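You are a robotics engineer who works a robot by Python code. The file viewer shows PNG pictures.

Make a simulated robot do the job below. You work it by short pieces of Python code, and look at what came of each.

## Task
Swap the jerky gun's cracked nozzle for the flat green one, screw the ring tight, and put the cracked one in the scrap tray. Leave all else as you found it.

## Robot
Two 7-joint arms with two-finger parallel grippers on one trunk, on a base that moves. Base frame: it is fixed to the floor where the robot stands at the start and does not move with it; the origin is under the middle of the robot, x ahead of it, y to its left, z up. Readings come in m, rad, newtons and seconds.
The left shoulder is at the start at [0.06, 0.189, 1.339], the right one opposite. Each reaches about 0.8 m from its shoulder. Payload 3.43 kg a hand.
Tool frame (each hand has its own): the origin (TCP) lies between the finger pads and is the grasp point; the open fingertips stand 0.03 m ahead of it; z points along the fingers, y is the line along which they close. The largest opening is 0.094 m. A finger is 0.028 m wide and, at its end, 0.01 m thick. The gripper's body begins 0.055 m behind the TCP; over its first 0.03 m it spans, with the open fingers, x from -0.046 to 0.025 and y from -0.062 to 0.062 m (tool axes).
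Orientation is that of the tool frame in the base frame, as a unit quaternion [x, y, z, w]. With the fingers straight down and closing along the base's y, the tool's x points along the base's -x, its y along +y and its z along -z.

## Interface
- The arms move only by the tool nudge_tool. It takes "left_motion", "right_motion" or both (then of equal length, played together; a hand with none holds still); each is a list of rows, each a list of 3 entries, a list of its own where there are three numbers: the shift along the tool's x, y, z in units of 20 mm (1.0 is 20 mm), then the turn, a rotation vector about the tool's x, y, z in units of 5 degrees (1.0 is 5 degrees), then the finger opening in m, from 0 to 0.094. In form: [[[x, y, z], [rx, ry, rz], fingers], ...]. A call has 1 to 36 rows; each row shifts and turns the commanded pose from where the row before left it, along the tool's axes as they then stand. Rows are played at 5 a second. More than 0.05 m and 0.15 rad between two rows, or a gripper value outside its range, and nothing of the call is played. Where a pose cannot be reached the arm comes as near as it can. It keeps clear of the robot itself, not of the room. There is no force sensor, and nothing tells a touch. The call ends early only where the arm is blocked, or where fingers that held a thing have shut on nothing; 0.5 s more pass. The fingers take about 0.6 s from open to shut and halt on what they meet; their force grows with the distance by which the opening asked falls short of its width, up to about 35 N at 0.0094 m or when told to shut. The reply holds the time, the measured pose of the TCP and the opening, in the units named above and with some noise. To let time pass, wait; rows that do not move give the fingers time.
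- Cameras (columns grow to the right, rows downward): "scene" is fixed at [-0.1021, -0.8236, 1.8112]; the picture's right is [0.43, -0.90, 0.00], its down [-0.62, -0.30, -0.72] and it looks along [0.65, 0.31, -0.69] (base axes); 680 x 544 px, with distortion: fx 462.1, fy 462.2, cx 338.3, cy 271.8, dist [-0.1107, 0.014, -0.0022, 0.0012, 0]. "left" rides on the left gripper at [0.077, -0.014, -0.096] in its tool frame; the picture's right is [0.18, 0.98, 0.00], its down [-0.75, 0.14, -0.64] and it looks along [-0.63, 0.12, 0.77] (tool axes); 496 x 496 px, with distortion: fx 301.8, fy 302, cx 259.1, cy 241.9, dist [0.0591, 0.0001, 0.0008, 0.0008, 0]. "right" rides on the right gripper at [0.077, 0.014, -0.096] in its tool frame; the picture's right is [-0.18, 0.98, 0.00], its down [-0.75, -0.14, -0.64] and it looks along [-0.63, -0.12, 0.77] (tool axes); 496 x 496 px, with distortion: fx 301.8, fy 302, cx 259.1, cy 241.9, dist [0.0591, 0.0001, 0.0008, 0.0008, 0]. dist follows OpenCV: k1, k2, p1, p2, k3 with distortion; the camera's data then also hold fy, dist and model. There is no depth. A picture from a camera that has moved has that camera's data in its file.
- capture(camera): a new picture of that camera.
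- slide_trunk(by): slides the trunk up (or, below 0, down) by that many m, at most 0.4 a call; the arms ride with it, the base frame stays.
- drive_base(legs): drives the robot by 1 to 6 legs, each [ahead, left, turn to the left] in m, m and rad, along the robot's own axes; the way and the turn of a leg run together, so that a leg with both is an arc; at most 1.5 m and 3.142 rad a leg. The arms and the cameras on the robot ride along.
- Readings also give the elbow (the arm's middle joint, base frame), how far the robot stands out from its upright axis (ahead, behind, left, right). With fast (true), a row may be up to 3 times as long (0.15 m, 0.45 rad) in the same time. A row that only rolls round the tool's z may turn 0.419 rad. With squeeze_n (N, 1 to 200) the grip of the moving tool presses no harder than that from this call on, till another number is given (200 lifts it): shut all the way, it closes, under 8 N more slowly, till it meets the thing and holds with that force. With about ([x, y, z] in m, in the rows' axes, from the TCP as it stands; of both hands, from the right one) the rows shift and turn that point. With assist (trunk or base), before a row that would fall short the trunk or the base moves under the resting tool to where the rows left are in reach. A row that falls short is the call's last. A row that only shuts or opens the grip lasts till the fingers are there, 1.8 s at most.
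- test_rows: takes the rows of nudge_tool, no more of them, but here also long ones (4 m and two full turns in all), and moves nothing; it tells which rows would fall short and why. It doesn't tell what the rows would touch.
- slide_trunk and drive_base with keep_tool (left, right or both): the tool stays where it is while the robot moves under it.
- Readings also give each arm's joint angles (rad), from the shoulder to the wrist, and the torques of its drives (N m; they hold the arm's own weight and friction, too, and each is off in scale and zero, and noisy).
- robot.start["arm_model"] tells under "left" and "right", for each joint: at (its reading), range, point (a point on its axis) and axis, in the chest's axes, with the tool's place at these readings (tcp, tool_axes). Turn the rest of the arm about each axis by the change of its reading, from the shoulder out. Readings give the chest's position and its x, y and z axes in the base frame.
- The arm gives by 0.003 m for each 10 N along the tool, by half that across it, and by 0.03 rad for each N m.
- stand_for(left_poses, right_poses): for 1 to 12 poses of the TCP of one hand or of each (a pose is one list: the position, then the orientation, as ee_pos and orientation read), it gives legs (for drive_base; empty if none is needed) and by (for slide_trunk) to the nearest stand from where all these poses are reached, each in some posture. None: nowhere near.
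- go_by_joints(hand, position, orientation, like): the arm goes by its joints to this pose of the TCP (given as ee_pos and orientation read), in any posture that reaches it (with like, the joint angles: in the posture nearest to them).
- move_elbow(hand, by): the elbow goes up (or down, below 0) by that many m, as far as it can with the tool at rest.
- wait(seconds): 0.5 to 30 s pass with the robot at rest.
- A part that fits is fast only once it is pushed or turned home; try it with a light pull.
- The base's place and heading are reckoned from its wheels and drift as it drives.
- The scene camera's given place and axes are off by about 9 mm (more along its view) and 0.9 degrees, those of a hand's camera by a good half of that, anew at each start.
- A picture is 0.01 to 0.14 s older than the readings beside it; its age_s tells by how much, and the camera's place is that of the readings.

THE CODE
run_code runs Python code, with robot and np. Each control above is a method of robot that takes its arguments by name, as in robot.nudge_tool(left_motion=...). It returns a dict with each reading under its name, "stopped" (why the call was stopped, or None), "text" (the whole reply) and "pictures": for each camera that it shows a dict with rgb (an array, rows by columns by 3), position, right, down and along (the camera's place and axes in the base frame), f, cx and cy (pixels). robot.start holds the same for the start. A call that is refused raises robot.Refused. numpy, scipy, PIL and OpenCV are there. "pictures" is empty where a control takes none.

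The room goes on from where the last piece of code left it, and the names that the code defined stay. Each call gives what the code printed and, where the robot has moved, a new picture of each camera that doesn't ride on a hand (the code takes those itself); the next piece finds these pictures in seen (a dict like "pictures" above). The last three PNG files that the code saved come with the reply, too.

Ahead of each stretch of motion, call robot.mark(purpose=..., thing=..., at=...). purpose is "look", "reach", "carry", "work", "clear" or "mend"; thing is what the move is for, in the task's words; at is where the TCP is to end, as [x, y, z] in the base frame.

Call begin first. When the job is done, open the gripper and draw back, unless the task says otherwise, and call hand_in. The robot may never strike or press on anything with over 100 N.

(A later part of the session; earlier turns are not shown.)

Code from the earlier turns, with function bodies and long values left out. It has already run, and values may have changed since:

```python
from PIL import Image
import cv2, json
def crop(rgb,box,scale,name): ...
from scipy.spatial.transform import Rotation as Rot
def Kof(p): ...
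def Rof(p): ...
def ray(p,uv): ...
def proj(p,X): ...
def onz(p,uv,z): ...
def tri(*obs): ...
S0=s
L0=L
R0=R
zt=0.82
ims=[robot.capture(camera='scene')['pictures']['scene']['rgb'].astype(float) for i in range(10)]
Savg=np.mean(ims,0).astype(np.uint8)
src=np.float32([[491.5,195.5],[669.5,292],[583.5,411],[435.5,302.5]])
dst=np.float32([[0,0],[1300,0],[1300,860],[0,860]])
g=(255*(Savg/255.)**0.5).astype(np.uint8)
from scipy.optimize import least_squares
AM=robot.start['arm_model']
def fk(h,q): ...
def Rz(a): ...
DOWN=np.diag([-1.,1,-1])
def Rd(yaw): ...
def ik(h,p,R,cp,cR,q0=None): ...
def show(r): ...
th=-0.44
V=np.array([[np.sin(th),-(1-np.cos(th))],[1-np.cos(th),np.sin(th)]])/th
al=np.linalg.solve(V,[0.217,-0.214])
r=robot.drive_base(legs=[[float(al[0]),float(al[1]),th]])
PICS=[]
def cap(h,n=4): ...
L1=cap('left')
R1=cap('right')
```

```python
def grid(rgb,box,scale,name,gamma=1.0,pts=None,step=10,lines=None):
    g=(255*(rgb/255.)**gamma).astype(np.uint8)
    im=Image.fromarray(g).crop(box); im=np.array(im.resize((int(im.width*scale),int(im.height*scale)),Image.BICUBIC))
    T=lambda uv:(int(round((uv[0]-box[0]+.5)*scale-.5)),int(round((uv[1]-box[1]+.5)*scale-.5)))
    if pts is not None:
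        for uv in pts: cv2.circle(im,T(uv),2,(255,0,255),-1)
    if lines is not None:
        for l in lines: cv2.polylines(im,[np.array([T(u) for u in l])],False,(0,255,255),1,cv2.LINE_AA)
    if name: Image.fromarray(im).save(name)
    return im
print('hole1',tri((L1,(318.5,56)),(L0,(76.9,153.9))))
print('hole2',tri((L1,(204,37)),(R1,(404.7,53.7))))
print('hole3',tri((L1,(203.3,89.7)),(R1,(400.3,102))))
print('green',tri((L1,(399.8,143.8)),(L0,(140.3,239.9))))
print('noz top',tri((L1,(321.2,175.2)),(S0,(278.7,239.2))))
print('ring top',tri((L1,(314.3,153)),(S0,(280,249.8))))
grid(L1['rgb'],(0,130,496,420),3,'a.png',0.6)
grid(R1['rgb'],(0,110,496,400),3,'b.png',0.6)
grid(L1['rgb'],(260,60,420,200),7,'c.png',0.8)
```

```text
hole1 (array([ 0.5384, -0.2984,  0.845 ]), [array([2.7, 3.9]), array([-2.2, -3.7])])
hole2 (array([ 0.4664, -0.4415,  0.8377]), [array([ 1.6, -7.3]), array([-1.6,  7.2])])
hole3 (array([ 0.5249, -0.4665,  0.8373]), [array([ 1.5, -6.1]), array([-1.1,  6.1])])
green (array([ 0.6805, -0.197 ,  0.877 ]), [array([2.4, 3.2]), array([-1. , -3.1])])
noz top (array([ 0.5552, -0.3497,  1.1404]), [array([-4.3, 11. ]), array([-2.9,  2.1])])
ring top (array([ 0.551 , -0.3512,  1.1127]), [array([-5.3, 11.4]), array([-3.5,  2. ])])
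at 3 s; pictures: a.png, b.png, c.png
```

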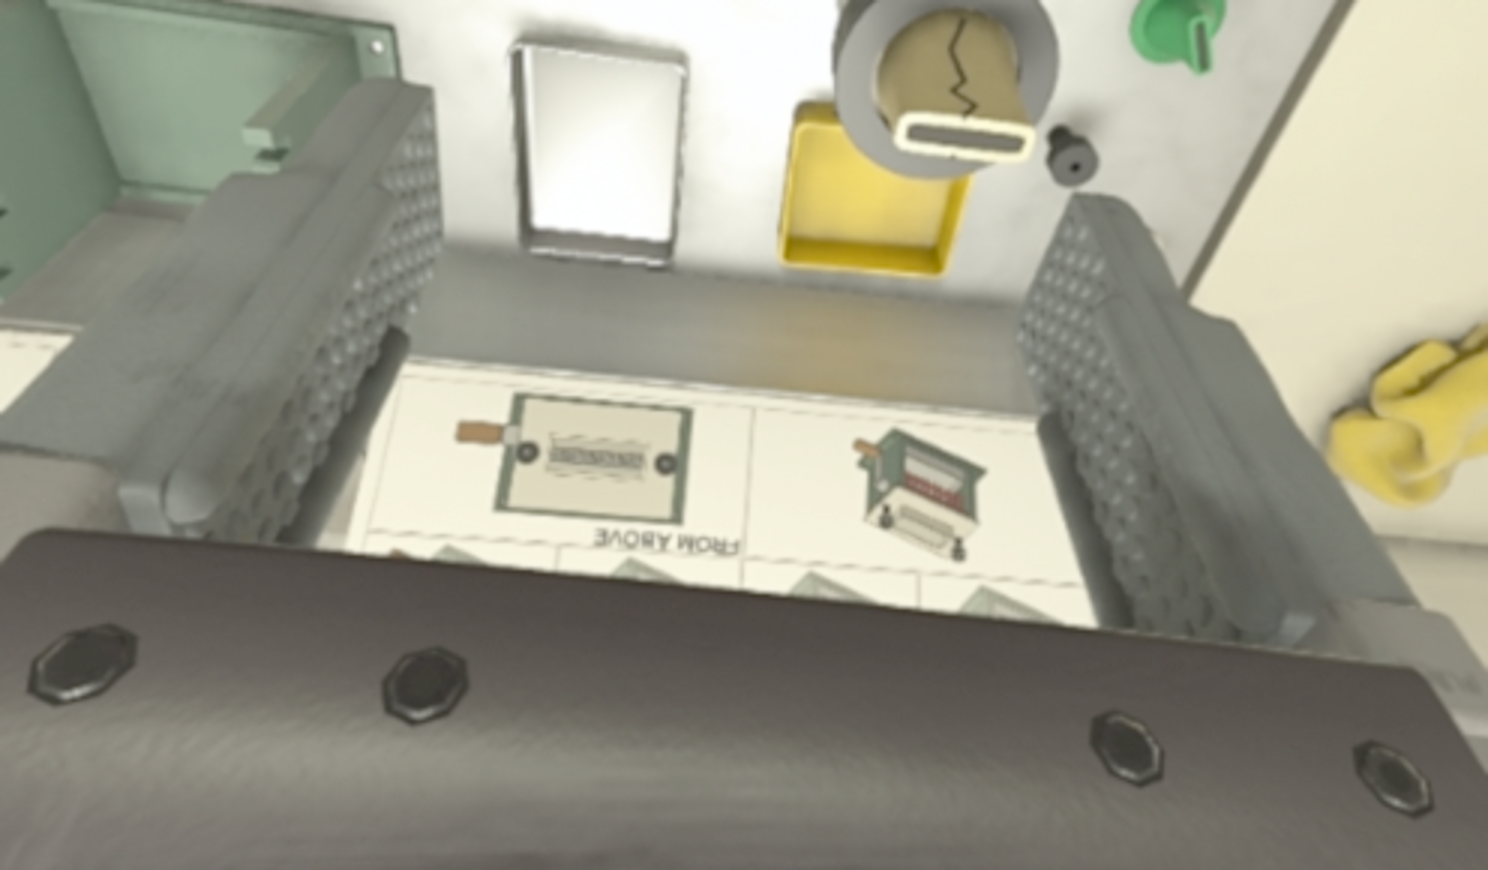

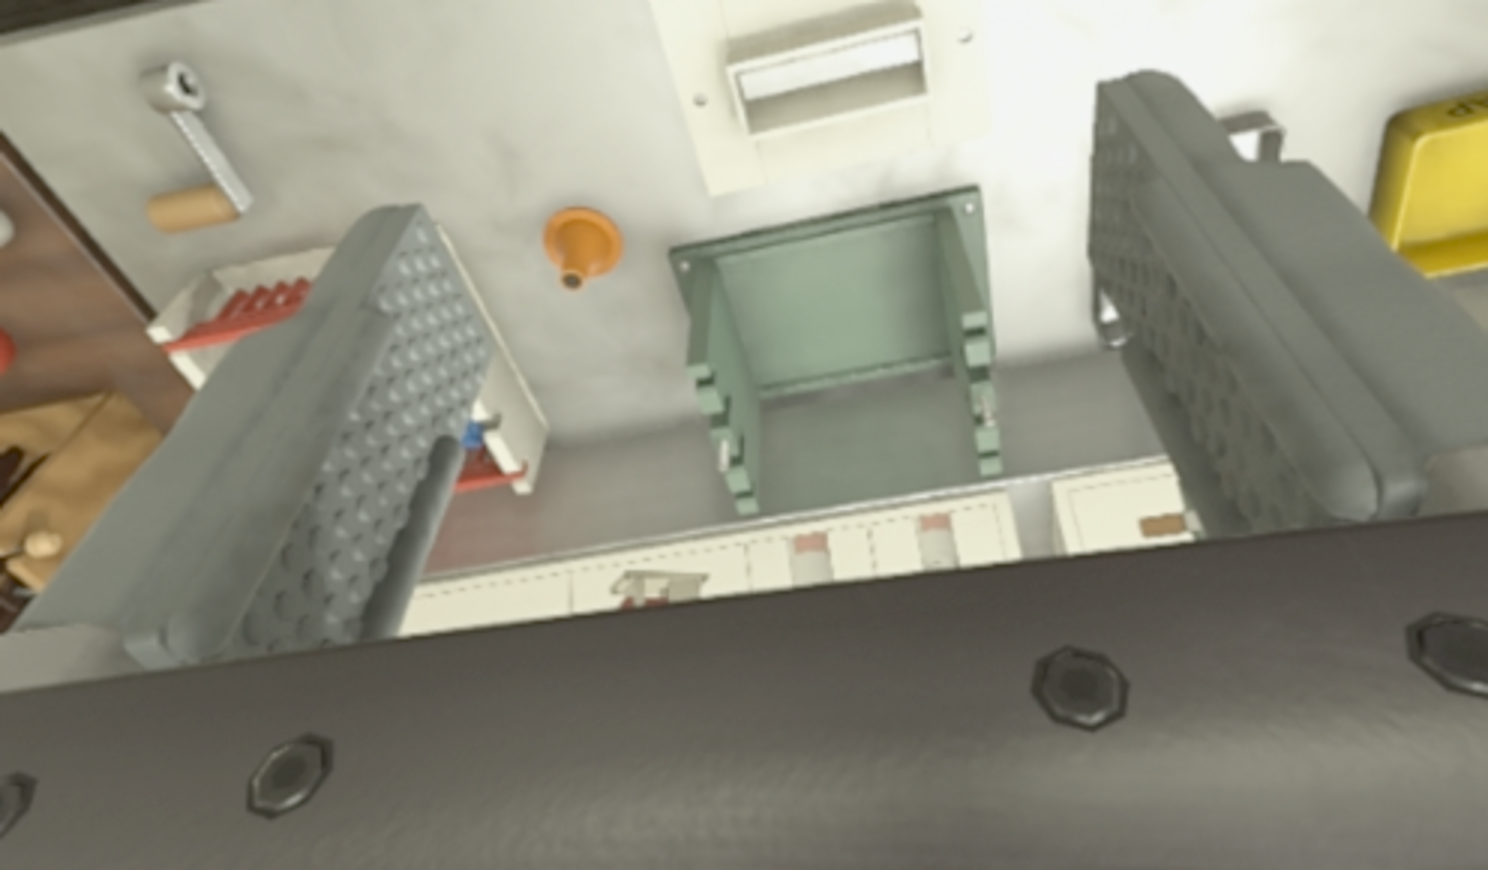

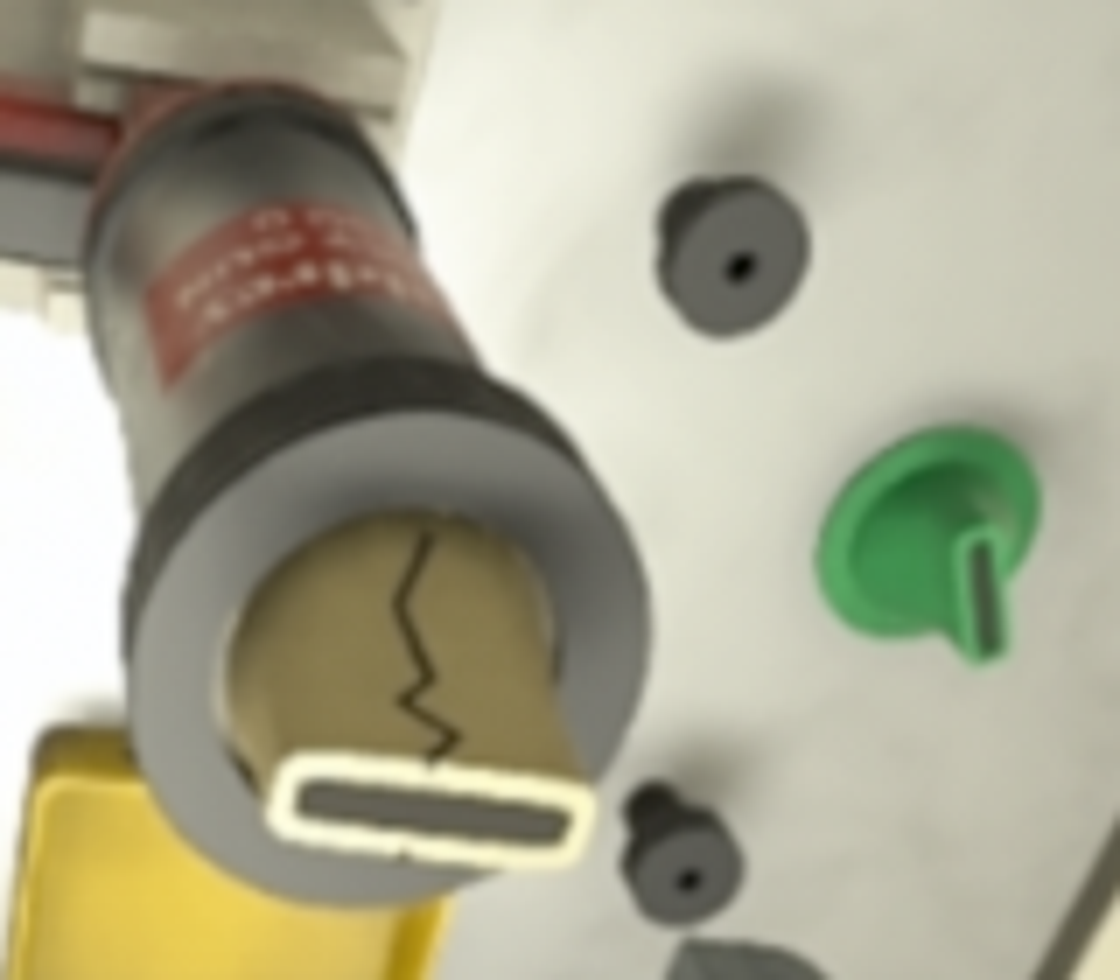

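```python
from scipy.interpolate import PchipInterpolator, CubicSpline
ST=r
def pose(h,st=None):
    st=st or ST; return np.array(st[h+'_ee_pos'],float),Rot.from_quat(st[h+'_orientation']).as_matrix()
def yawof(R): return np.arctan2(-R[1,0]-R[0,1],-R[0,0]+R[1,1])
def yawu(h,st=None):
    st=st or ST; q=st[h+'_joint angles'];sg=1 if h=='left' else -1
    y0=st['robot x, y, heading'][2]+sg*(q[0]+q[6]+q[4]*np.cos(q[5])); y=yawof(pose(h,st)[1]); return y+2*np.pi*round((y0-y)/2/np.pi)
def prof(n,ramp=3):
    v=np.minimum(1,np.minimum((np.arange(n)+1)/ramp,(n-np.arange(n))/ramp)); return np.cumsum(v)/v.sum()
def mkrows(h,wps,n,level=True,ramp=3):
    """wps: list of (pos,yaw,gap); smooth path from the measured pose"""
    p0,R0_=pose(h);y0=yawu(h);g0=GAP[h]
    W=np.array([np.r_[p0,y0,g0]]+[np.r_[w[0],w[1],w[2]] for w in wps])
    d=np.maximum(np.linalg.norm(np.diff(W[:,:3],axis=0),axis=1)/0.035,np.abs(np.diff(W[:,3]))/0.14)+1e-6
    u=np.r_[0,np.cumsum(d)]/d.sum();f=PchipInterpolator(u,W)
    tilt=Rot.from_matrix(R0_@Rd(y0).T).as_rotvec()
    rows=[];p,R=p0,R0_
    for s_ in prof(n,ramp):
        w=f(min(s_,1));Rn=Rot.from_rotvec(tilt*((1-s_) if level else 1)).as_matrix()@Rd(w[3])
        rows.append([(R.T@(w[:3]-p)/0.02).tolist(),(Rot.from_matrix(R.T@Rn).as_rotvec()/np.radians(5)).tolist(),float(np.clip(w[4],0,0.094))]);p,R=w[:3],Rn
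    print(h,'max step',max(np.linalg.norm(x[0]) for x in rows)*0.02,max(np.linalg.norm(x[1]) for x in rows)*np.radians(5))
    return rows
GAP={'left':0.094,'right':0.094};LOG=[]
def brief(r,hands=('left','right')):
    print('t',r['time_s'],'stopped',r['stopped'],'chest',r['chest position'])
    for h in hands:
        p,R=pose(h,r);print(h,p,'yaw %.3f'%yawu(h,r),'zaxis',R[:2,2].round(4),'gap',r[h+'_finger_gap'],'\n   q',r[h+'_joint angles'],'tau',r[h+'_joint torques'])
def go(left=None,right=None,**kw):
    global ST
    a={}
    if left is not None:a['left_motion']=left
    if right is not None:a['right_motion']=right
    r=robot.nudge_tool(**a,**kw);ST=r;LOG.append({k:v for k,v in r.items() if k!='pictures'})
    if left is not None:GAP['left']=left[-1][2]
    if right is not None:GAP['right']=right[-1][2]
    brief(r,[h for h in ('left','right') if h+'_motion' in a])
    if r['stopped']:print(r['text'])
    return r
for p in (L1,R1): p['st']=ST
L0['st']=R0['st']=robot.start;L0['cam']='left';R0['cam']='right'
_cap=cap
def cap(h,n=4):
    p=_cap(h,n);p['st']={k:v for k,v in ST.items() if k!='pictures'};return p
lr=mkrows('left',[((0.575,-0.215,1.235),-0.02,0.094)],10)
rr=mkrows('right',[((0.475,-0.445,1.228),-1.55,0.094)],10)
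print(robot.test_rows(left_motion=lr,right_motion=rr)['text'])
robot.mark(purpose='reach',thing="jerky gun's ring",at=[0.551,-0.35,1.12])
r=go(lr,rr);print(r['pictures'].keys())
L2=cap('left');R2=cap('right')
crop(L2['rgb'],(0,0,496,350),3,'a.png');crop(R2['rgb'],(0,0,496,350),3,'b.png')
```

```text
left max step 0.02213387180883635 0.05298702632351078
right max step 0.02577249927248039 0.13802607275737766
every row is in reach
t 5.6 stopped None chest [0.2093, -0.2085, 1.3384]
left [ 0.5748 -0.2121  1.2344] yaw -0.022 zaxis [-0.0041 -0.006 ] gap 0.0939 
   q [-0.124, 0.122, 0.115, 2.3, 0.009, 0.604, 0.539] tau [0.06, -6.77, -5.98, -3.43, 0.02, 0.01, 0.02]
right [ 0.4757 -0.4431  1.23  ] yaw -1.551 zaxis [ 0.0029 -0.0028] gap 0.0941 
   q [-0.319, 0.091, 0.283, 2.126, -0.005, 0.637, 1.429] tau [0.22, -7.7, -7.08, -4.31, 0.08, -0.02, -0.03]
dict_keys([])
at 6 s; pictures: scene, a.png, b.png
```

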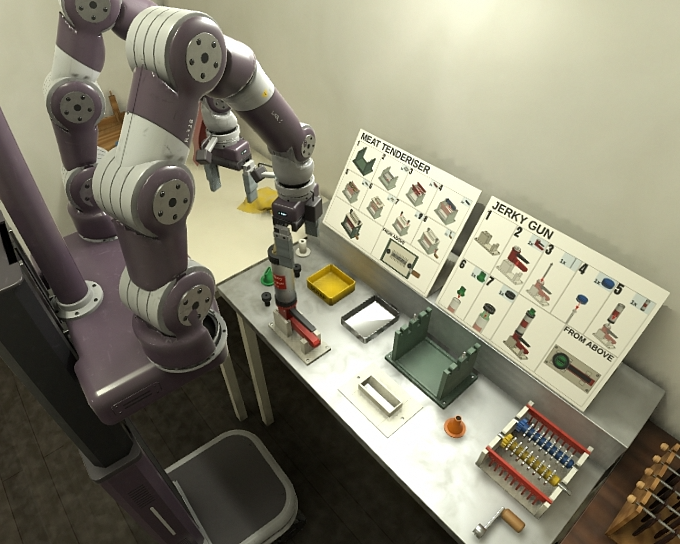

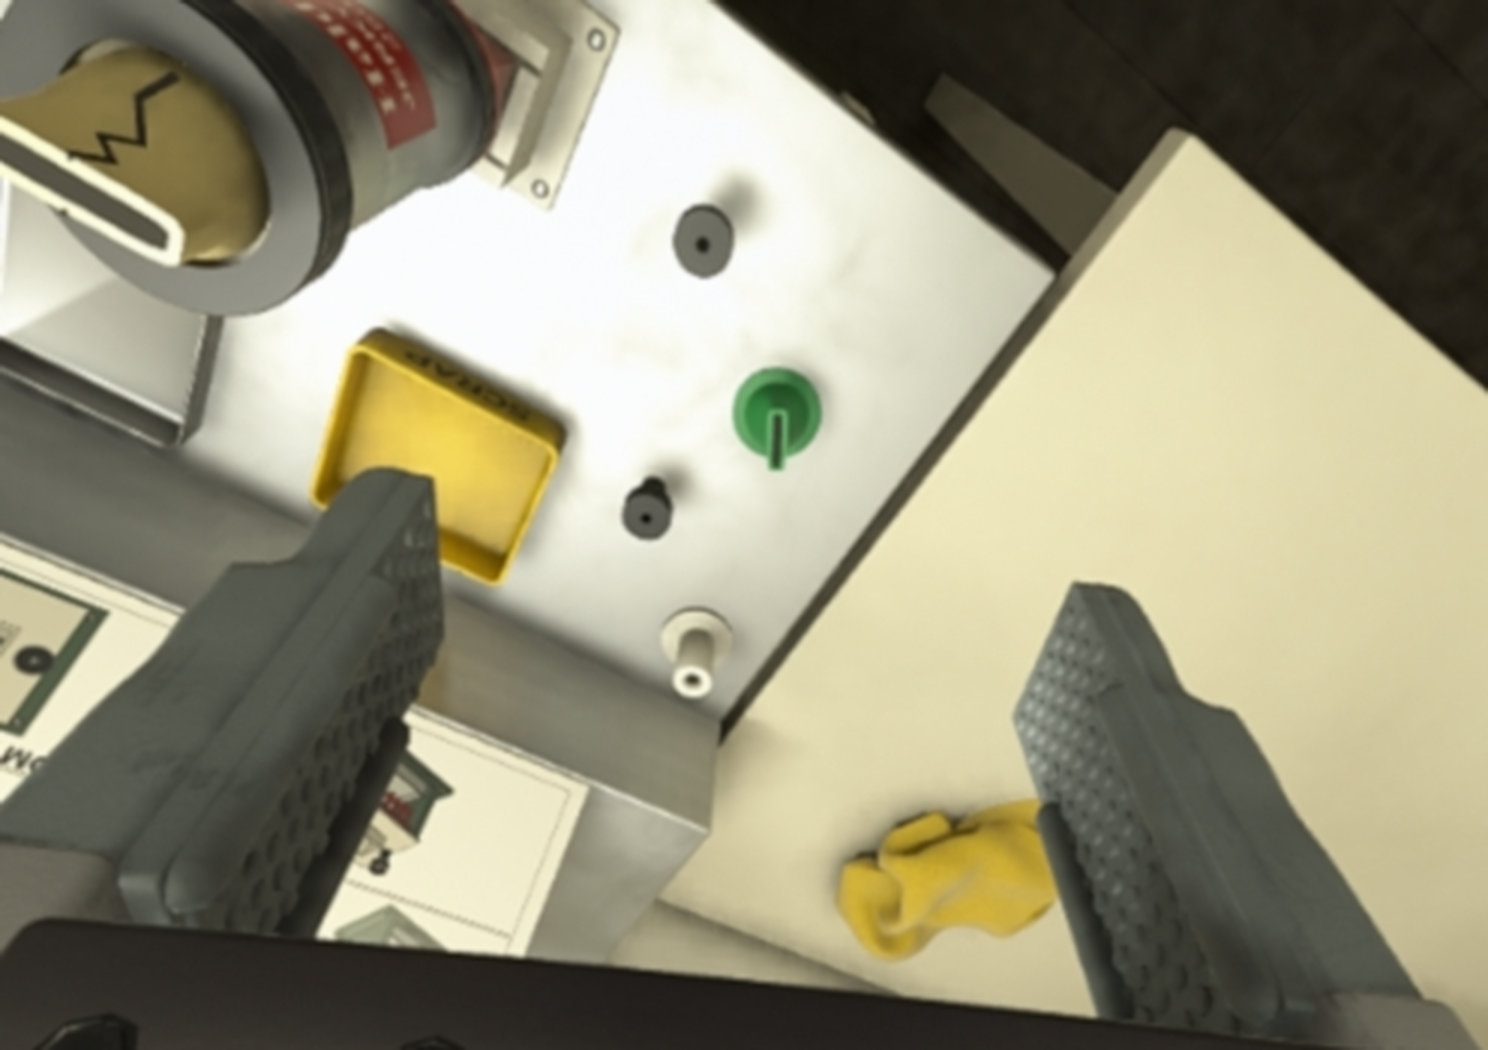

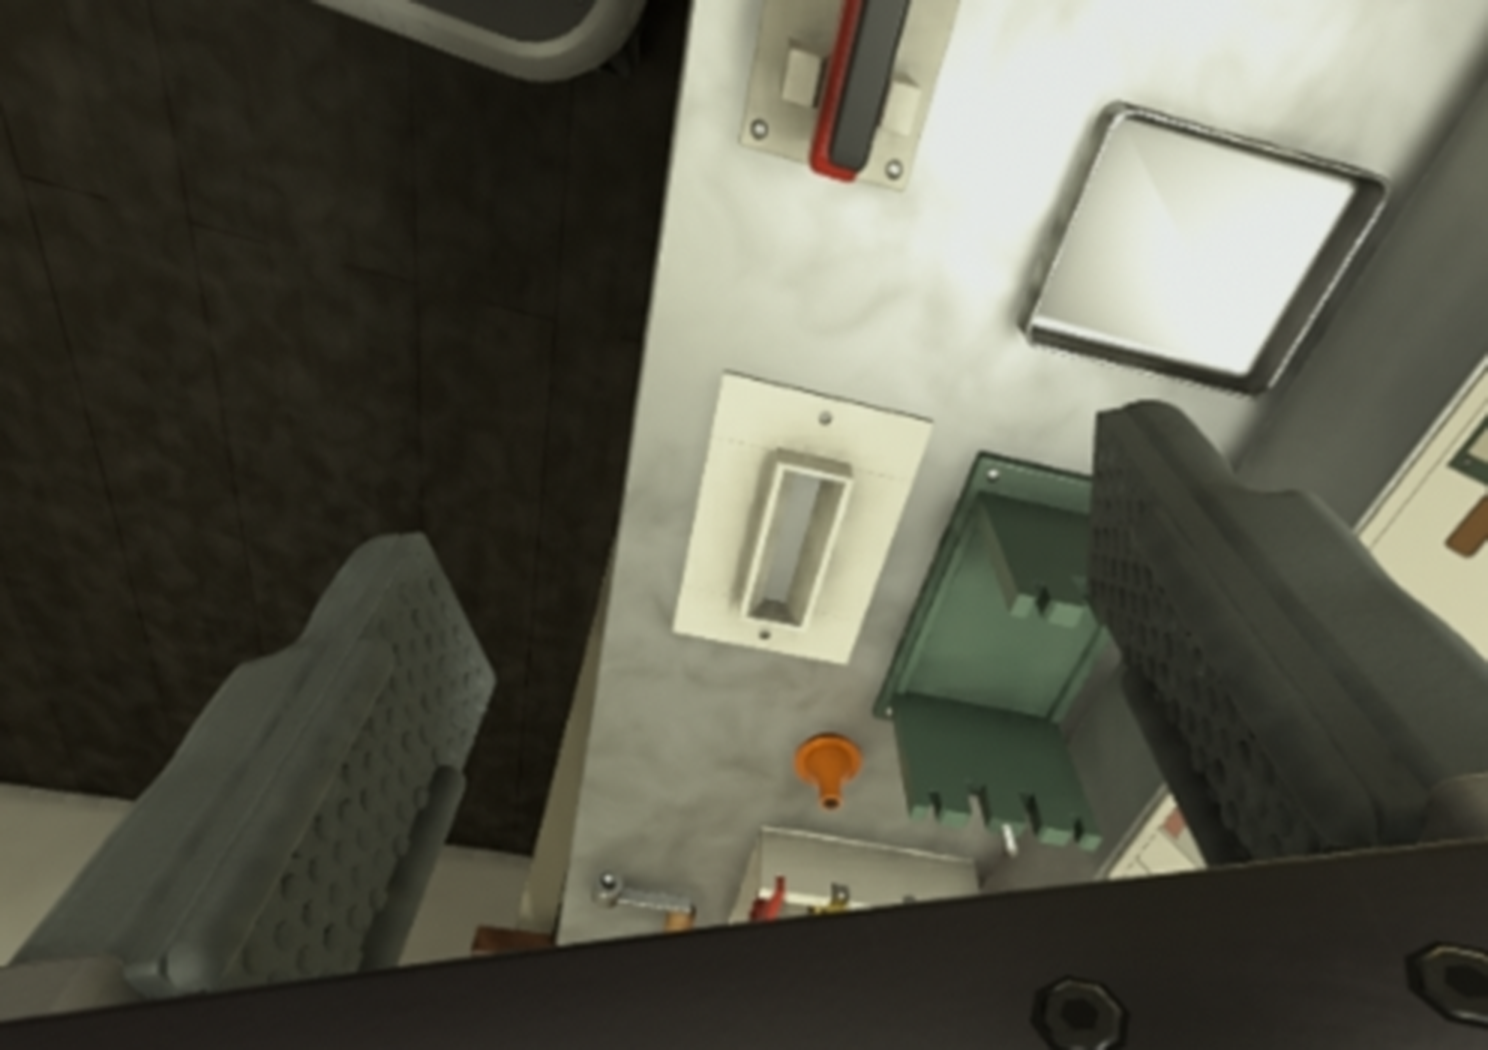

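```python
lr=mkrows('left',[((0.595,-0.125,1.21),0.35,0.05)],10)
rr=mkrows('right',[((0.551,-0.349,1.192),-2.62,0.094)],10)
print(robot.test_rows(left_motion=lr,right_motion=rr)['text'])
r=go(lr,rr)
L3=cap('left');R3=cap('right')
crop(L3['rgb'],(0,0,496,350),3,'a.png');crop(R3['rgb'],(0,0,496,350),3,'b.png')
```

```text
left max step 0.011585153484093358 0.046508622144530214
right max step 0.015796014133318614 0.13362656003943016
every row is in reach
t 8.1 stopped None chest [0.2097, -0.208, 1.3385]
left [ 0.5937 -0.1248  1.2122] yaw 0.352 zaxis [0.002  0.0003] gap 0.0518 
   q [0.206, 0.117, 0.175, 2.358, 0.003, 0.49, 0.586] tau [-0.51, -6.49, -6.05, -2.85, -0.07, -0.01, 0.08]
right [ 0.5496 -0.3493  1.192 ] yaw -2.620 zaxis [-0.0033 -0.003 ] gap 0.0941 
   q [-0.595, 0.37, 0.281, 1.843, -0.002, 0.649, 2.772] tau [0.45, -11.73, -8.1, -4.12, 0.1, -0.13, -0.05]
at 8 s; pictures: scene, a.png, b.png
```

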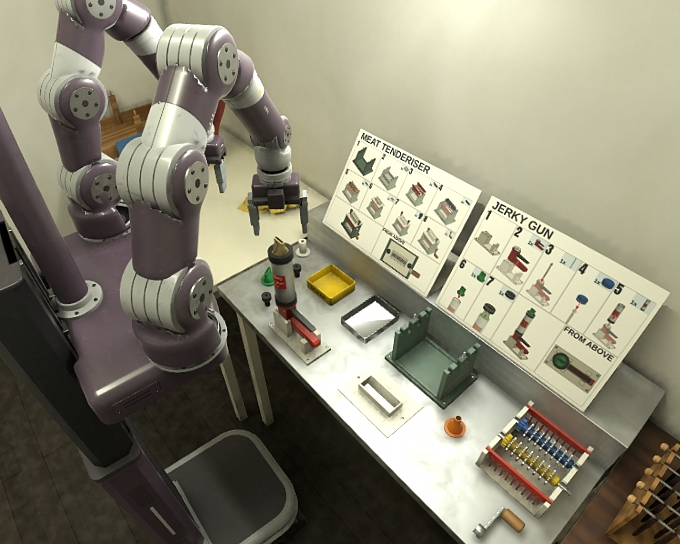

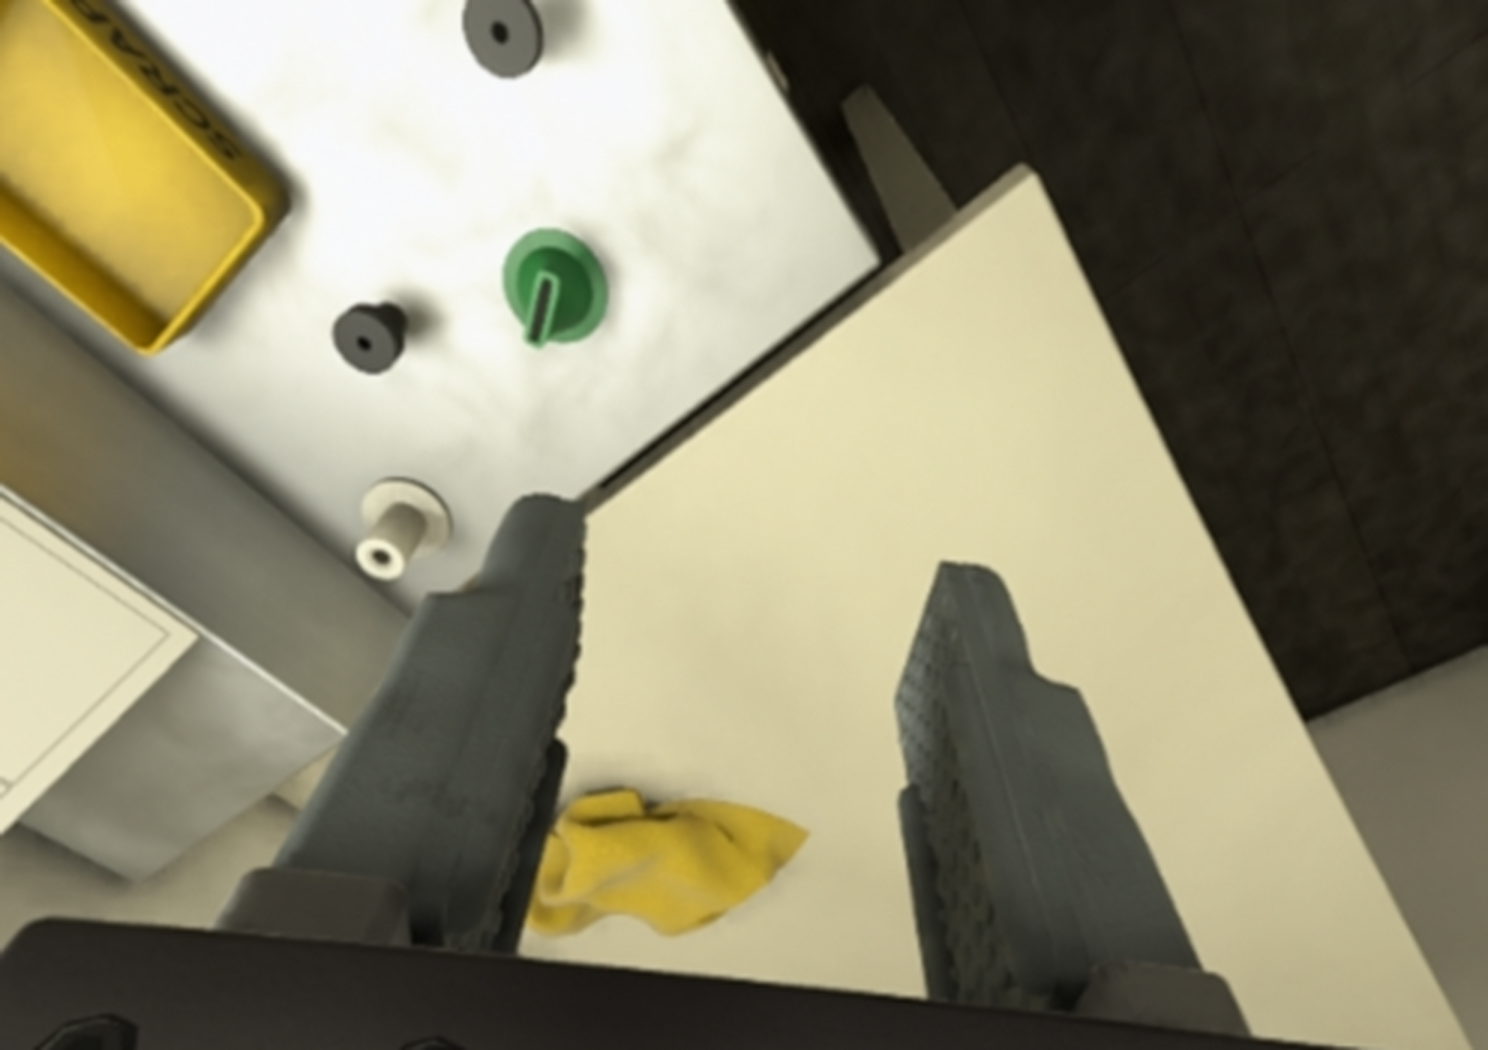

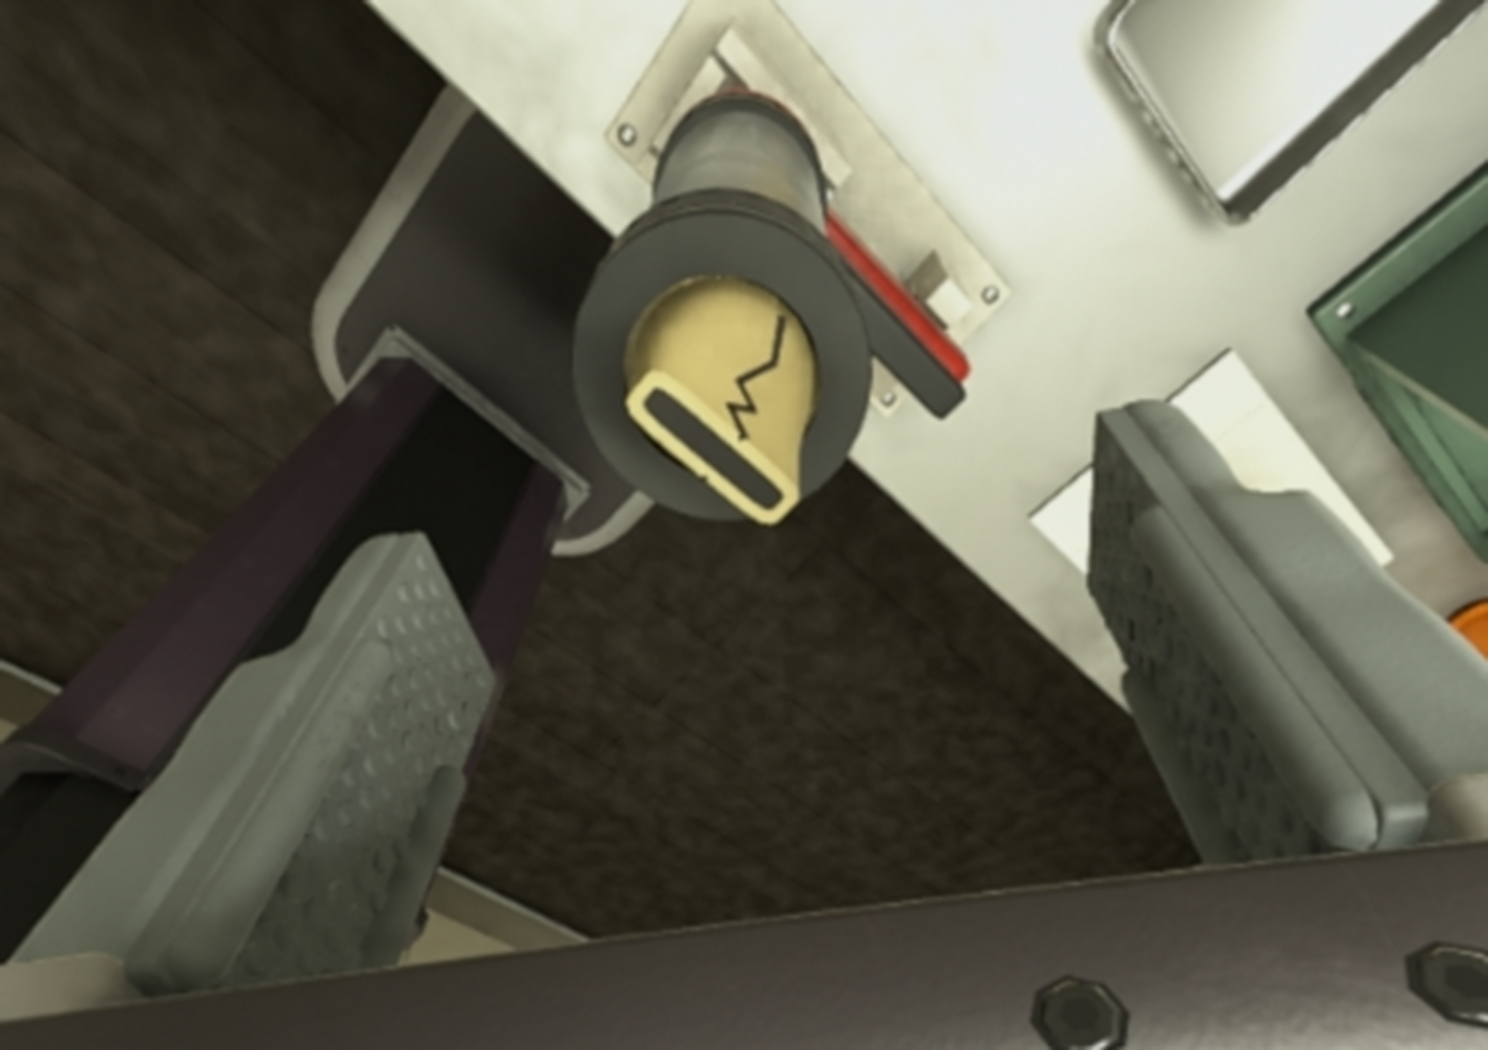

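```python
def nominal(h):
    ts=[];Rs=[]
    for p in [L0,R0]+PICS[2:]:
        if p['cam']!=h: continue
        tp,tR=pose(h,p['st']);ts.append(tR.T@(p['position']-tp));Rs.append(Rof(p)@tR)
    print(h,np.round(ts,4));return np.mean(ts,0),Rot.from_matrix(Rs).mean().as_matrix()
NOM={h:nominal(h) for h in ('left','right')}
OBS=[]
def add(p,sc,org,**kw):
    for k,v in kw.items(): OBS.append((p,k,np.array(v)/sc+np.array(org)-0.5))
add(L1,2,(0,0),h1=(638,113),h2=(409,75),h3=(407.5,180.5),wp1=(242.5,154),wp2=(11,113),gs1=(251,291),tc=(980,92))
add(L1,7,(260,60),k1=(741,267),k2=(689,880),green=(983,593),noz=(432,810),c0=(428,537),c1=(400,602),c2=(433,678),c3=(403,700),c4=(455,738))
add(L2,3,(0,0),h1=(597,40),k1=(703,245),k2=(646,518),green=(777.5,440),white=(692,680),tc=(1056,274),c0=(177,76),c1=(141,97),c2=(143,141),c3=(99,131),c4=(113,162))
add(L3,3,(0,0),k1=(500,33),k2=(364,344),green=(541,310),white=(380,557),tc=(880,262))
add(R1,2,(0,0),h2=(810.5,108.5),h3=(801.5,205))
add(R1,3,(0,110),wp1=(966,37),wp2=(700,100),gs1=(969,209),orange=(572,280))
add(R2,3,(0,0),h2=(759,129),h3=(894,169),wp1=(825,418),wp2=(765,634),gs1=(993,474),orange=(831,802),wpc1=(725,372),wpc2=(933,421),wpc3=(847,663))
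add(R3,3,(0,0),h1=(627,135),h3=(990,294),h2=(887,398),gs1=(1345,311),noz=(714,448),wpc1=(1030,518),wpc2=(1231,349),wpc3=(1394,557))
# gripper features: (cam, kind, sx, sy, gap, uv)
u3=lambda u,v,oy=0:np.array([u/3-.5,v/3-.5+oy])
GO=[('left','tip',1,-1,.094,u3(433,478)),('left','tip',1,1,.094,u3(1075,582)),('left','tip',-1,-1,.094,u3(443,640)),('left','tip',-1,1,.094,u3(1013,718)),('left','tip',1,1,.0518,u3(941,562)),('left','tip',-1,1,.0518,u3(895,700)),
('right','tip',1,-1,.094,u3(421,532)),('right','tip',-1,-1,.094,u3(496,682)),('right','tip',1,1,.094,u3(1098,413)),('right','tip',-1,1,.094,u3(1088,585)),
('left','s1',0,-1,0,u3(425,685,130)),('left','s1',0,1,0,u3(1127,748,130)),('left','s2',0,-1,0,u3(83,664,130)),('left','s2',0,1,0,u3(1393,778,130)),('right','s1',0,-1,0,u3(290,776,110)),('right','s1',0,1,0,u3(1080,688,110))]
def mkcam(p,pos,R): 
    q=dict(p);q['position']=pos;q['right'],q['down'],q['along']=R;return q
def corr(p,c,e=np.zeros(6)):
    R=Rof(p);return mkcam(p,p['position']+R.T@c[:3]+e[:3],Rot.from_rotvec(c[3:]+e[3:]).as_matrix()@R)
def toolcam(h): return mkcam(L0 if h=='left' else R0,*NOM[h])
def BA(usegrip=True,verbose=True):
    names=sorted({k for _,k,_ in OBS});pl=[]
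    for p,_,_ in OBS:
        if not any(p is q for q in pl):pl.append(p)
    X0=np.array([tri(*[(p,uv) for p,k,uv in OBS if k==n])[0] for n in names])
    x0=np.r_[np.zeros(12),0.012,0.03,0,0.02,0.025,0.05,-0.055,np.zeros(6*len(pl)),X0.ravel()]
    def f(x):
        C={'left':x[:6],'right':x[6:12]};a,zt,dy,sx,s1,s2,sz=x[12:19];E=x[19:19+6*len(pl)].reshape(-1,6);X=x[19+6*len(pl):].reshape(-1,3);res=[]
        for i,p in enumerate(pl):
            o=[(names.index(k),uv) for q,k,uv in OBS if q is p]
            res.append(((proj(corr(p,C[p['cam']],E[i]),X[[j for j,_ in o]])-[uv for _,uv in o])/0.5).ravel())
        for h,k,ax,ay,g,uv in GO:
            P=[ax*a,ay*(g/2+dy),zt] if k=='tip' else [sx,ay*(s1 if k=='s1' else s2),sz]
            res.append((proj(corr(toolcam(h),C[h]),P)[0]-uv)/(1.0 if k=='tip' else 0.5)*(1 if usegrip else 1e-3))
        res+= [x[:12]/np.tile([.004]*3+[.008]*3,2),(E/([.0005]*3+[.002]*3)).ravel(),[(zt-0.03)/0.001,dy/0.001]]
        return np.concatenate(res)
    s=least_squares(f,x0,loss='soft_l1',f_scale=2,x_scale=0.001);x=s.x
    sd=np.sqrt(np.diag(np.linalg.pinv(s.jac.T@s.jac)))
    X=dict(zip(names,x[19+6*len(pl):].reshape(-1,3)))
    if verbose:
        print('rms',np.sqrt(np.mean(s.fun**2)),'max',np.abs(s.fun).max());print('L',x[:6].round(4),sd[:6].round(4));print('R',x[6:12].round(4),sd[6:12].round(4));print('grip',x[12:19].round(4));print(x[19:19+6*len(pl)].reshape(-1,6).round(4))
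        for n in names:print(n,X[n].round(4))
    for i,p in enumerate(pl):p['e']=x[19+6*i:25+6*i]
    return {'left':x[:6],'right':x[6:12]},X
np.set_printoptions(suppress=True,linewidth=160)
CAL,XS=BA(False);CAL,XS=BA(True)
```

```text
left [[ 0.0758 -0.0158 -0.098 ]
 [ 0.0768 -0.0136 -0.0971]
 [ 0.0755 -0.0142 -0.0959]]
right [[ 0.0767  0.0145 -0.0949]
 [ 0.0783  0.0136 -0.097 ]
 [ 0.0768  0.0131 -0.0954]]
rms 0.28820024038529324 max 1.361206105744547
L [ 0.0047 -0.0001 -0.001  -0.0023 -0.0021 -0.0084] [0.0018 0.0029 0.003  0.0053 0.0037 0.0037]
R [ 0.0023  0.0048  0.0054  0.0095 -0.0059 -0.0017] [0.0019 0.0032 0.0029 0.0056 0.004  0.0038]
grip [ 0.0139  0.03    0.      0.025   0.0219  0.0396 -0.069 ]
[[ 0.      0.0001  0.0001  0.0001 -0.0012 -0.0003]
 [-0.     -0.0002 -0.0001 -0.001   0.002   0.0004]
 [ 0.      0.0002  0.      0.0008 -0.0008 -0.0005]
 [-0.     -0.     -0.0001 -0.0002  0.0004  0.    ]
 [ 0.0001 -0.0001 -0.      0.0003 -0.0008 -0.0003]
 [-0.      0.      0.0001  0.0004 -0.      0.0002]]
c0 [ 0.5351 -0.3326  1.1065]
c1 [ 0.5387 -0.3371  1.1126]
c2 [ 0.5447 -0.3354  1.1193]
c3 [ 0.5432 -0.3394  1.1254]
c4 [ 0.5464 -0.3353  1.1308]
green [ 0.681  -0.1898  0.8708]
gs1 [ 0.5776 -0.6216  0.8339]
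h1 [ 0.5365 -0.2913  0.8324]
h2 [ 0.4737 -0.4383  0.8326]
h3 [ 0.5327 -0.4637  0.8324]
k1 [ 0.599  -0.2374  0.8647]
k2 [ 0.7394 -0.2549  0.8649]
noz [ 0.5515 -0.339   1.1349]
orange [ 0.4556 -0.8319  0.8733]
tc [ 0.5954 -0.0587  0.8185]
white [ 0.8396 -0.2188  0.8755]
wp1 [ 0.4871 -0.5744  0.8292]
wp2 [ 0.4288 -0.7142  0.8259]
wpc1 [ 0.4365 -0.542   0.826 ]
wpc2 [ 0.5464 -0.5881  0.8256]
wpc3 [ 0.4799 -0.7475  0.826 ]
rms 0.36382310299969134 max 2.3085105971965425
L [ 0.0041 -0.0028  0.0024 -0.0039 -0.0013 -0.0083] [0.0003 0.0007 0.0018 0.0031 0.0021 0.0014]
R [ 0.0019  0.0034  0.0092  0.0082 -0.0065 -0.0027] [0.0003 0.0007 0.0017 0.003  0.0022 0.002 ]
grip [ 0.0138  0.0296  0.0012  0.0243  0.0219  0.0398 -0.0647]
[[ 0.0001  0.0003  0.0002  0.0012 -0.0015 -0.    ]
 [-0.0001 -0.0002 -0.0001 -0.0007  0.0019  0.0003]
 [-0.0001  0.0002 -0.      0.0003 -0.0009 -0.0007]
 [-0.0001  0.     -0.0001 -0.0009  0.0003  0.0003]
 [ 0.     -0.      0.      0.0001 -0.0005 -0.    ]
 [ 0.     -0.0003  0.      0.0003 -0.0004  0.0001]]
c0 [ 0.5349 -0.3331  1.1024]
c1 [ 0.5386 -0.3376  1.1086]
c2 [ 0.5446 -0.336   1.1152]
c3 [ 0.5431 -0.3399  1.1213]
c4 [ 0.5463 -0.3358  1.1267]
green [ 0.6803 -0.1908  0.8673]
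gs1 [ 0.5771 -0.6216  0.8313]
h1 [ 0.5361 -0.2921  0.8293]
h2 [ 0.4734 -0.4387  0.8301]
h3 [ 0.5323 -0.4641  0.8298]
k1 [ 0.5985 -0.2383  0.8612]
k2 [ 0.7385 -0.2558  0.8615]
noz [ 0.5507 -0.3395  1.1319]
orange [ 0.4554 -0.8312  0.8703]
tc [ 0.5949 -0.0601  0.8153]
white [ 0.8386 -0.2199  0.8716]
wp1 [ 0.4868 -0.5745  0.8265]
wp2 [ 0.4287 -0.7139  0.8231]
wpc1 [ 0.4364 -0.5421  0.8234]
wpc2 [ 0.5459 -0.5881  0.8232]
wpc3 [ 0.4797 -0.7467  0.8238]
at 8 s; pictures: none, as the robot has not moved
```

```python
from scipy.ndimage import map_coordinates, gaussian_filter
def cc(p): return corr(p,CAL[p['cam']],p.get('e',np.zeros(6)))
def circ(c,r,a=None):
    a=np.linspace(0,2*np.pi,73) if a is None else a
    return np.array(c)+r*np.c_[np.cos(a),np.sin(a),0*a]
def edges(cam,c,r,w=3,a=None,thr=4):
    a=np.linspace(0,2*np.pi,120,endpoint=False) if a is None else a
    P=proj(cam,circ(c,r,a));T=proj(cam,circ(c,r,a+0.01))-P;T/=np.linalg.norm(T,axis=1)[:,None];N=np.c_[T[:,1],-T[:,0]]
    im=cam['rgb'].astype(float);ts=np.arange(-w,w+.01,.1);out=[]
    for p_,n in zip(P,N):
        if not(4<p_[0]<im.shape[1]-5 and 4<p_[1]<im.shape[0]-5):continue
        Q=p_+ts[:,None]*n
        v=np.array([map_coordinates(im[...,k],[(Q+n*.6)[:,1],(Q+n*.6)[:,0]],order=1)-map_coordinates(im[...,k],[(Q-n*.6)[:,1],(Q-n*.6)[:,0]],order=1) for k in range(3)]);g=np.linalg.norm(v,axis=0)
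        i=g.argmax()
        if g[i]>thr and 0<i<len(ts)-1:out.append(Q[i])
    return np.array(out)
def onzs(cam,uvs,z):
    n=cv2.undistortPointsIter(np.array(uvs,float)[:,None],Kof(cam),np.array(cam['dist'],float),None,None,(3,100,1e-9))[:,0]
    d=np.c_[n,np.ones(len(n))]@Rof(cam);o=np.array(cam['position']);return o+d*((z-o[2])/d[:,2])[:,None]
def fitcirc(cams,c,r,fixr=False,fixz=False,ws=(5,3,2,1.5),a=None):
    x=np.r_[c,r].astype(float)
    for w in ws:
        E=[edges(cm,x[:3],x[3],w,a) for cm in cams]
        def f(y): return np.concatenate([np.linalg.norm(onzs(cm,e,y[2])[:,:2]-y[:2],axis=1)-y[3] for cm,e in zip(cams,E)])*1000
        free=[0,1]+([] if fixz else [2])+([] if fixr else [3])
        def g(v):
            y=x.copy();y[free]=v;return f(y)
        s=least_squares(g,x[free],loss='cauchy',f_scale=0.1*w,x_scale=0.001);x[free]=s.x
    return x.round(4),E,np.median(np.abs(s.fun)).round(3)
cams=[cc(L1),cc(L2),cc(R3)]
x,E,m=fitcirc(cams,(0.5507,-0.3395,1.102),0.0285);print(x,m);RING=x
xi,Ei,m=fitcirc(cams,x[:3],0.018,fixz=True);print(xi,m)
ls=lambda cm:[proj(cm,circ(x[:3],x[3])),proj(cm,circ(x[:3]-[0,0,0.018],x[3]))]
grid(R3['rgb'],(170,20,330,190),6,'a.png',0.7,pts=E[2],lines=ls(cams[2]))
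grid(L2['rgb'],(0,0,170,120),6,'b.png',0.7,pts=E[1],lines=ls(cams[1]))
grid(L1['rgb'],(260,60,420,200),6,'c.png',0.7,pts=E[0],lines=ls(cams[0]))
```

```text
[ 0.5506 -0.3399  1.1014  0.0293] 0.179
[ 0.55   -0.3394  1.1014  0.019 ] 0.292
at 8 s; pictures: a.png, b.png, c.png
```

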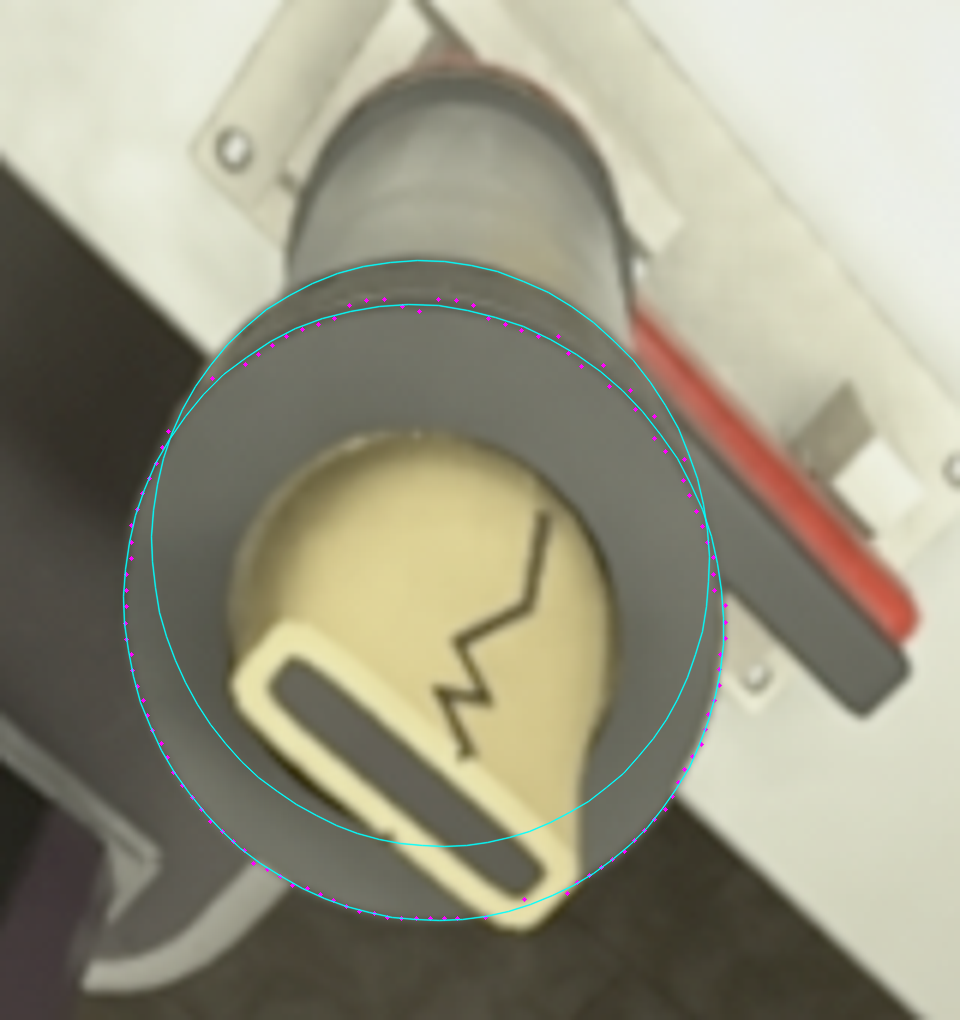

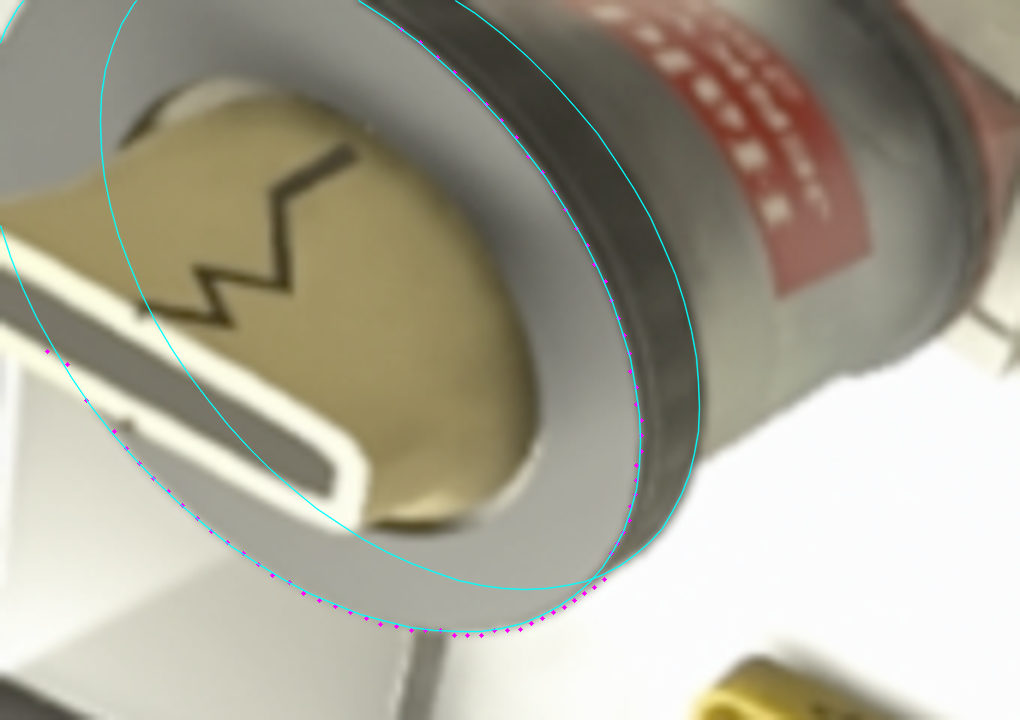

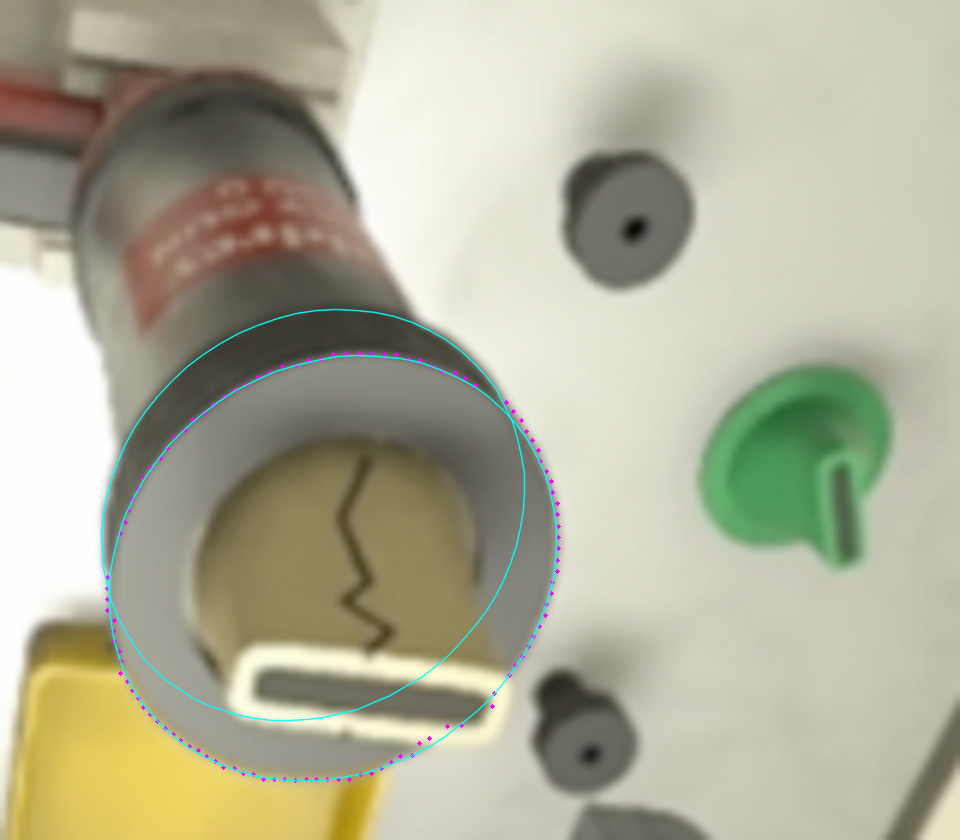

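```python
AX=np.array([0.5506,-0.3398])
robot.mark(purpose='reach',thing="jerky gun's ring",at=[0.5506,-0.3398,1.102])
rr=mkrows('right',[((*AX,1.15),-2.66,0.088),((*AX,1.102),-2.68,0.078)],8)
r=go(right=rr)
R4=cap('right')
def intool(p,c=(0,0,0),r=0.0293,**kw):
    cm=corr(toolcam(p['cam']),CAL[p['cam']]);cm['rgb']=p['rgb'];return cm
cm=intool(R4)
x,E,m=fitcirc([cm],(0,0,0.0),0.0293,fixr=True,ws=(8,5,3,2));print('tool',x,m)
grid(R4['rgb'],(100,60,420,340),4,'a.png',0.7,pts=E[0],lines=[proj(cm,circ(x[:3],x[3]))])
x,E,m=fitcirc([cc(R4)],RING[:3],0.0293,fixr=True,ws=(8,5,3,2));print('base',x,m)
x,E,m=fitcirc([cc(R4),cc(R3)],RING[:3],0.0293,ws=(8,5,3,2));print('base2',x,m)
def scene(n=5):
    return np.mean([robot.capture(camera='scene')['pictures']['scene']['rgb'].astype(float) for i in range(n)],0).round().astype(np.uint8)
S4=scene();crop(S4,(235,200,345,370),6,'b.png')
```

```text
right max step 0.015243464118825385 0.014351661848295137
t 10.1 stopped None chest [0.2099, -0.2079, 1.3385]
right [ 0.5505 -0.3392  1.103 ] yaw -2.679 zaxis [0.0034 0.0029] gap 0.079 
   q [-0.618, 0.548, 0.387, 1.785, 0.007, 0.415, 2.843] tau [0.12, -12.73, -8.27, -3.39, 0.07, -0.1, 0.01]
tool [ 0.0026  0.0014 -0.0007  0.0293] 0.232
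base [ 0.5517 -0.3385  1.1036  0.0293] 0.233
base2 [ 0.5503 -0.3399  1.1008  0.0293] 0.215
at 10 s; pictures: scene, a.png, b.png
```

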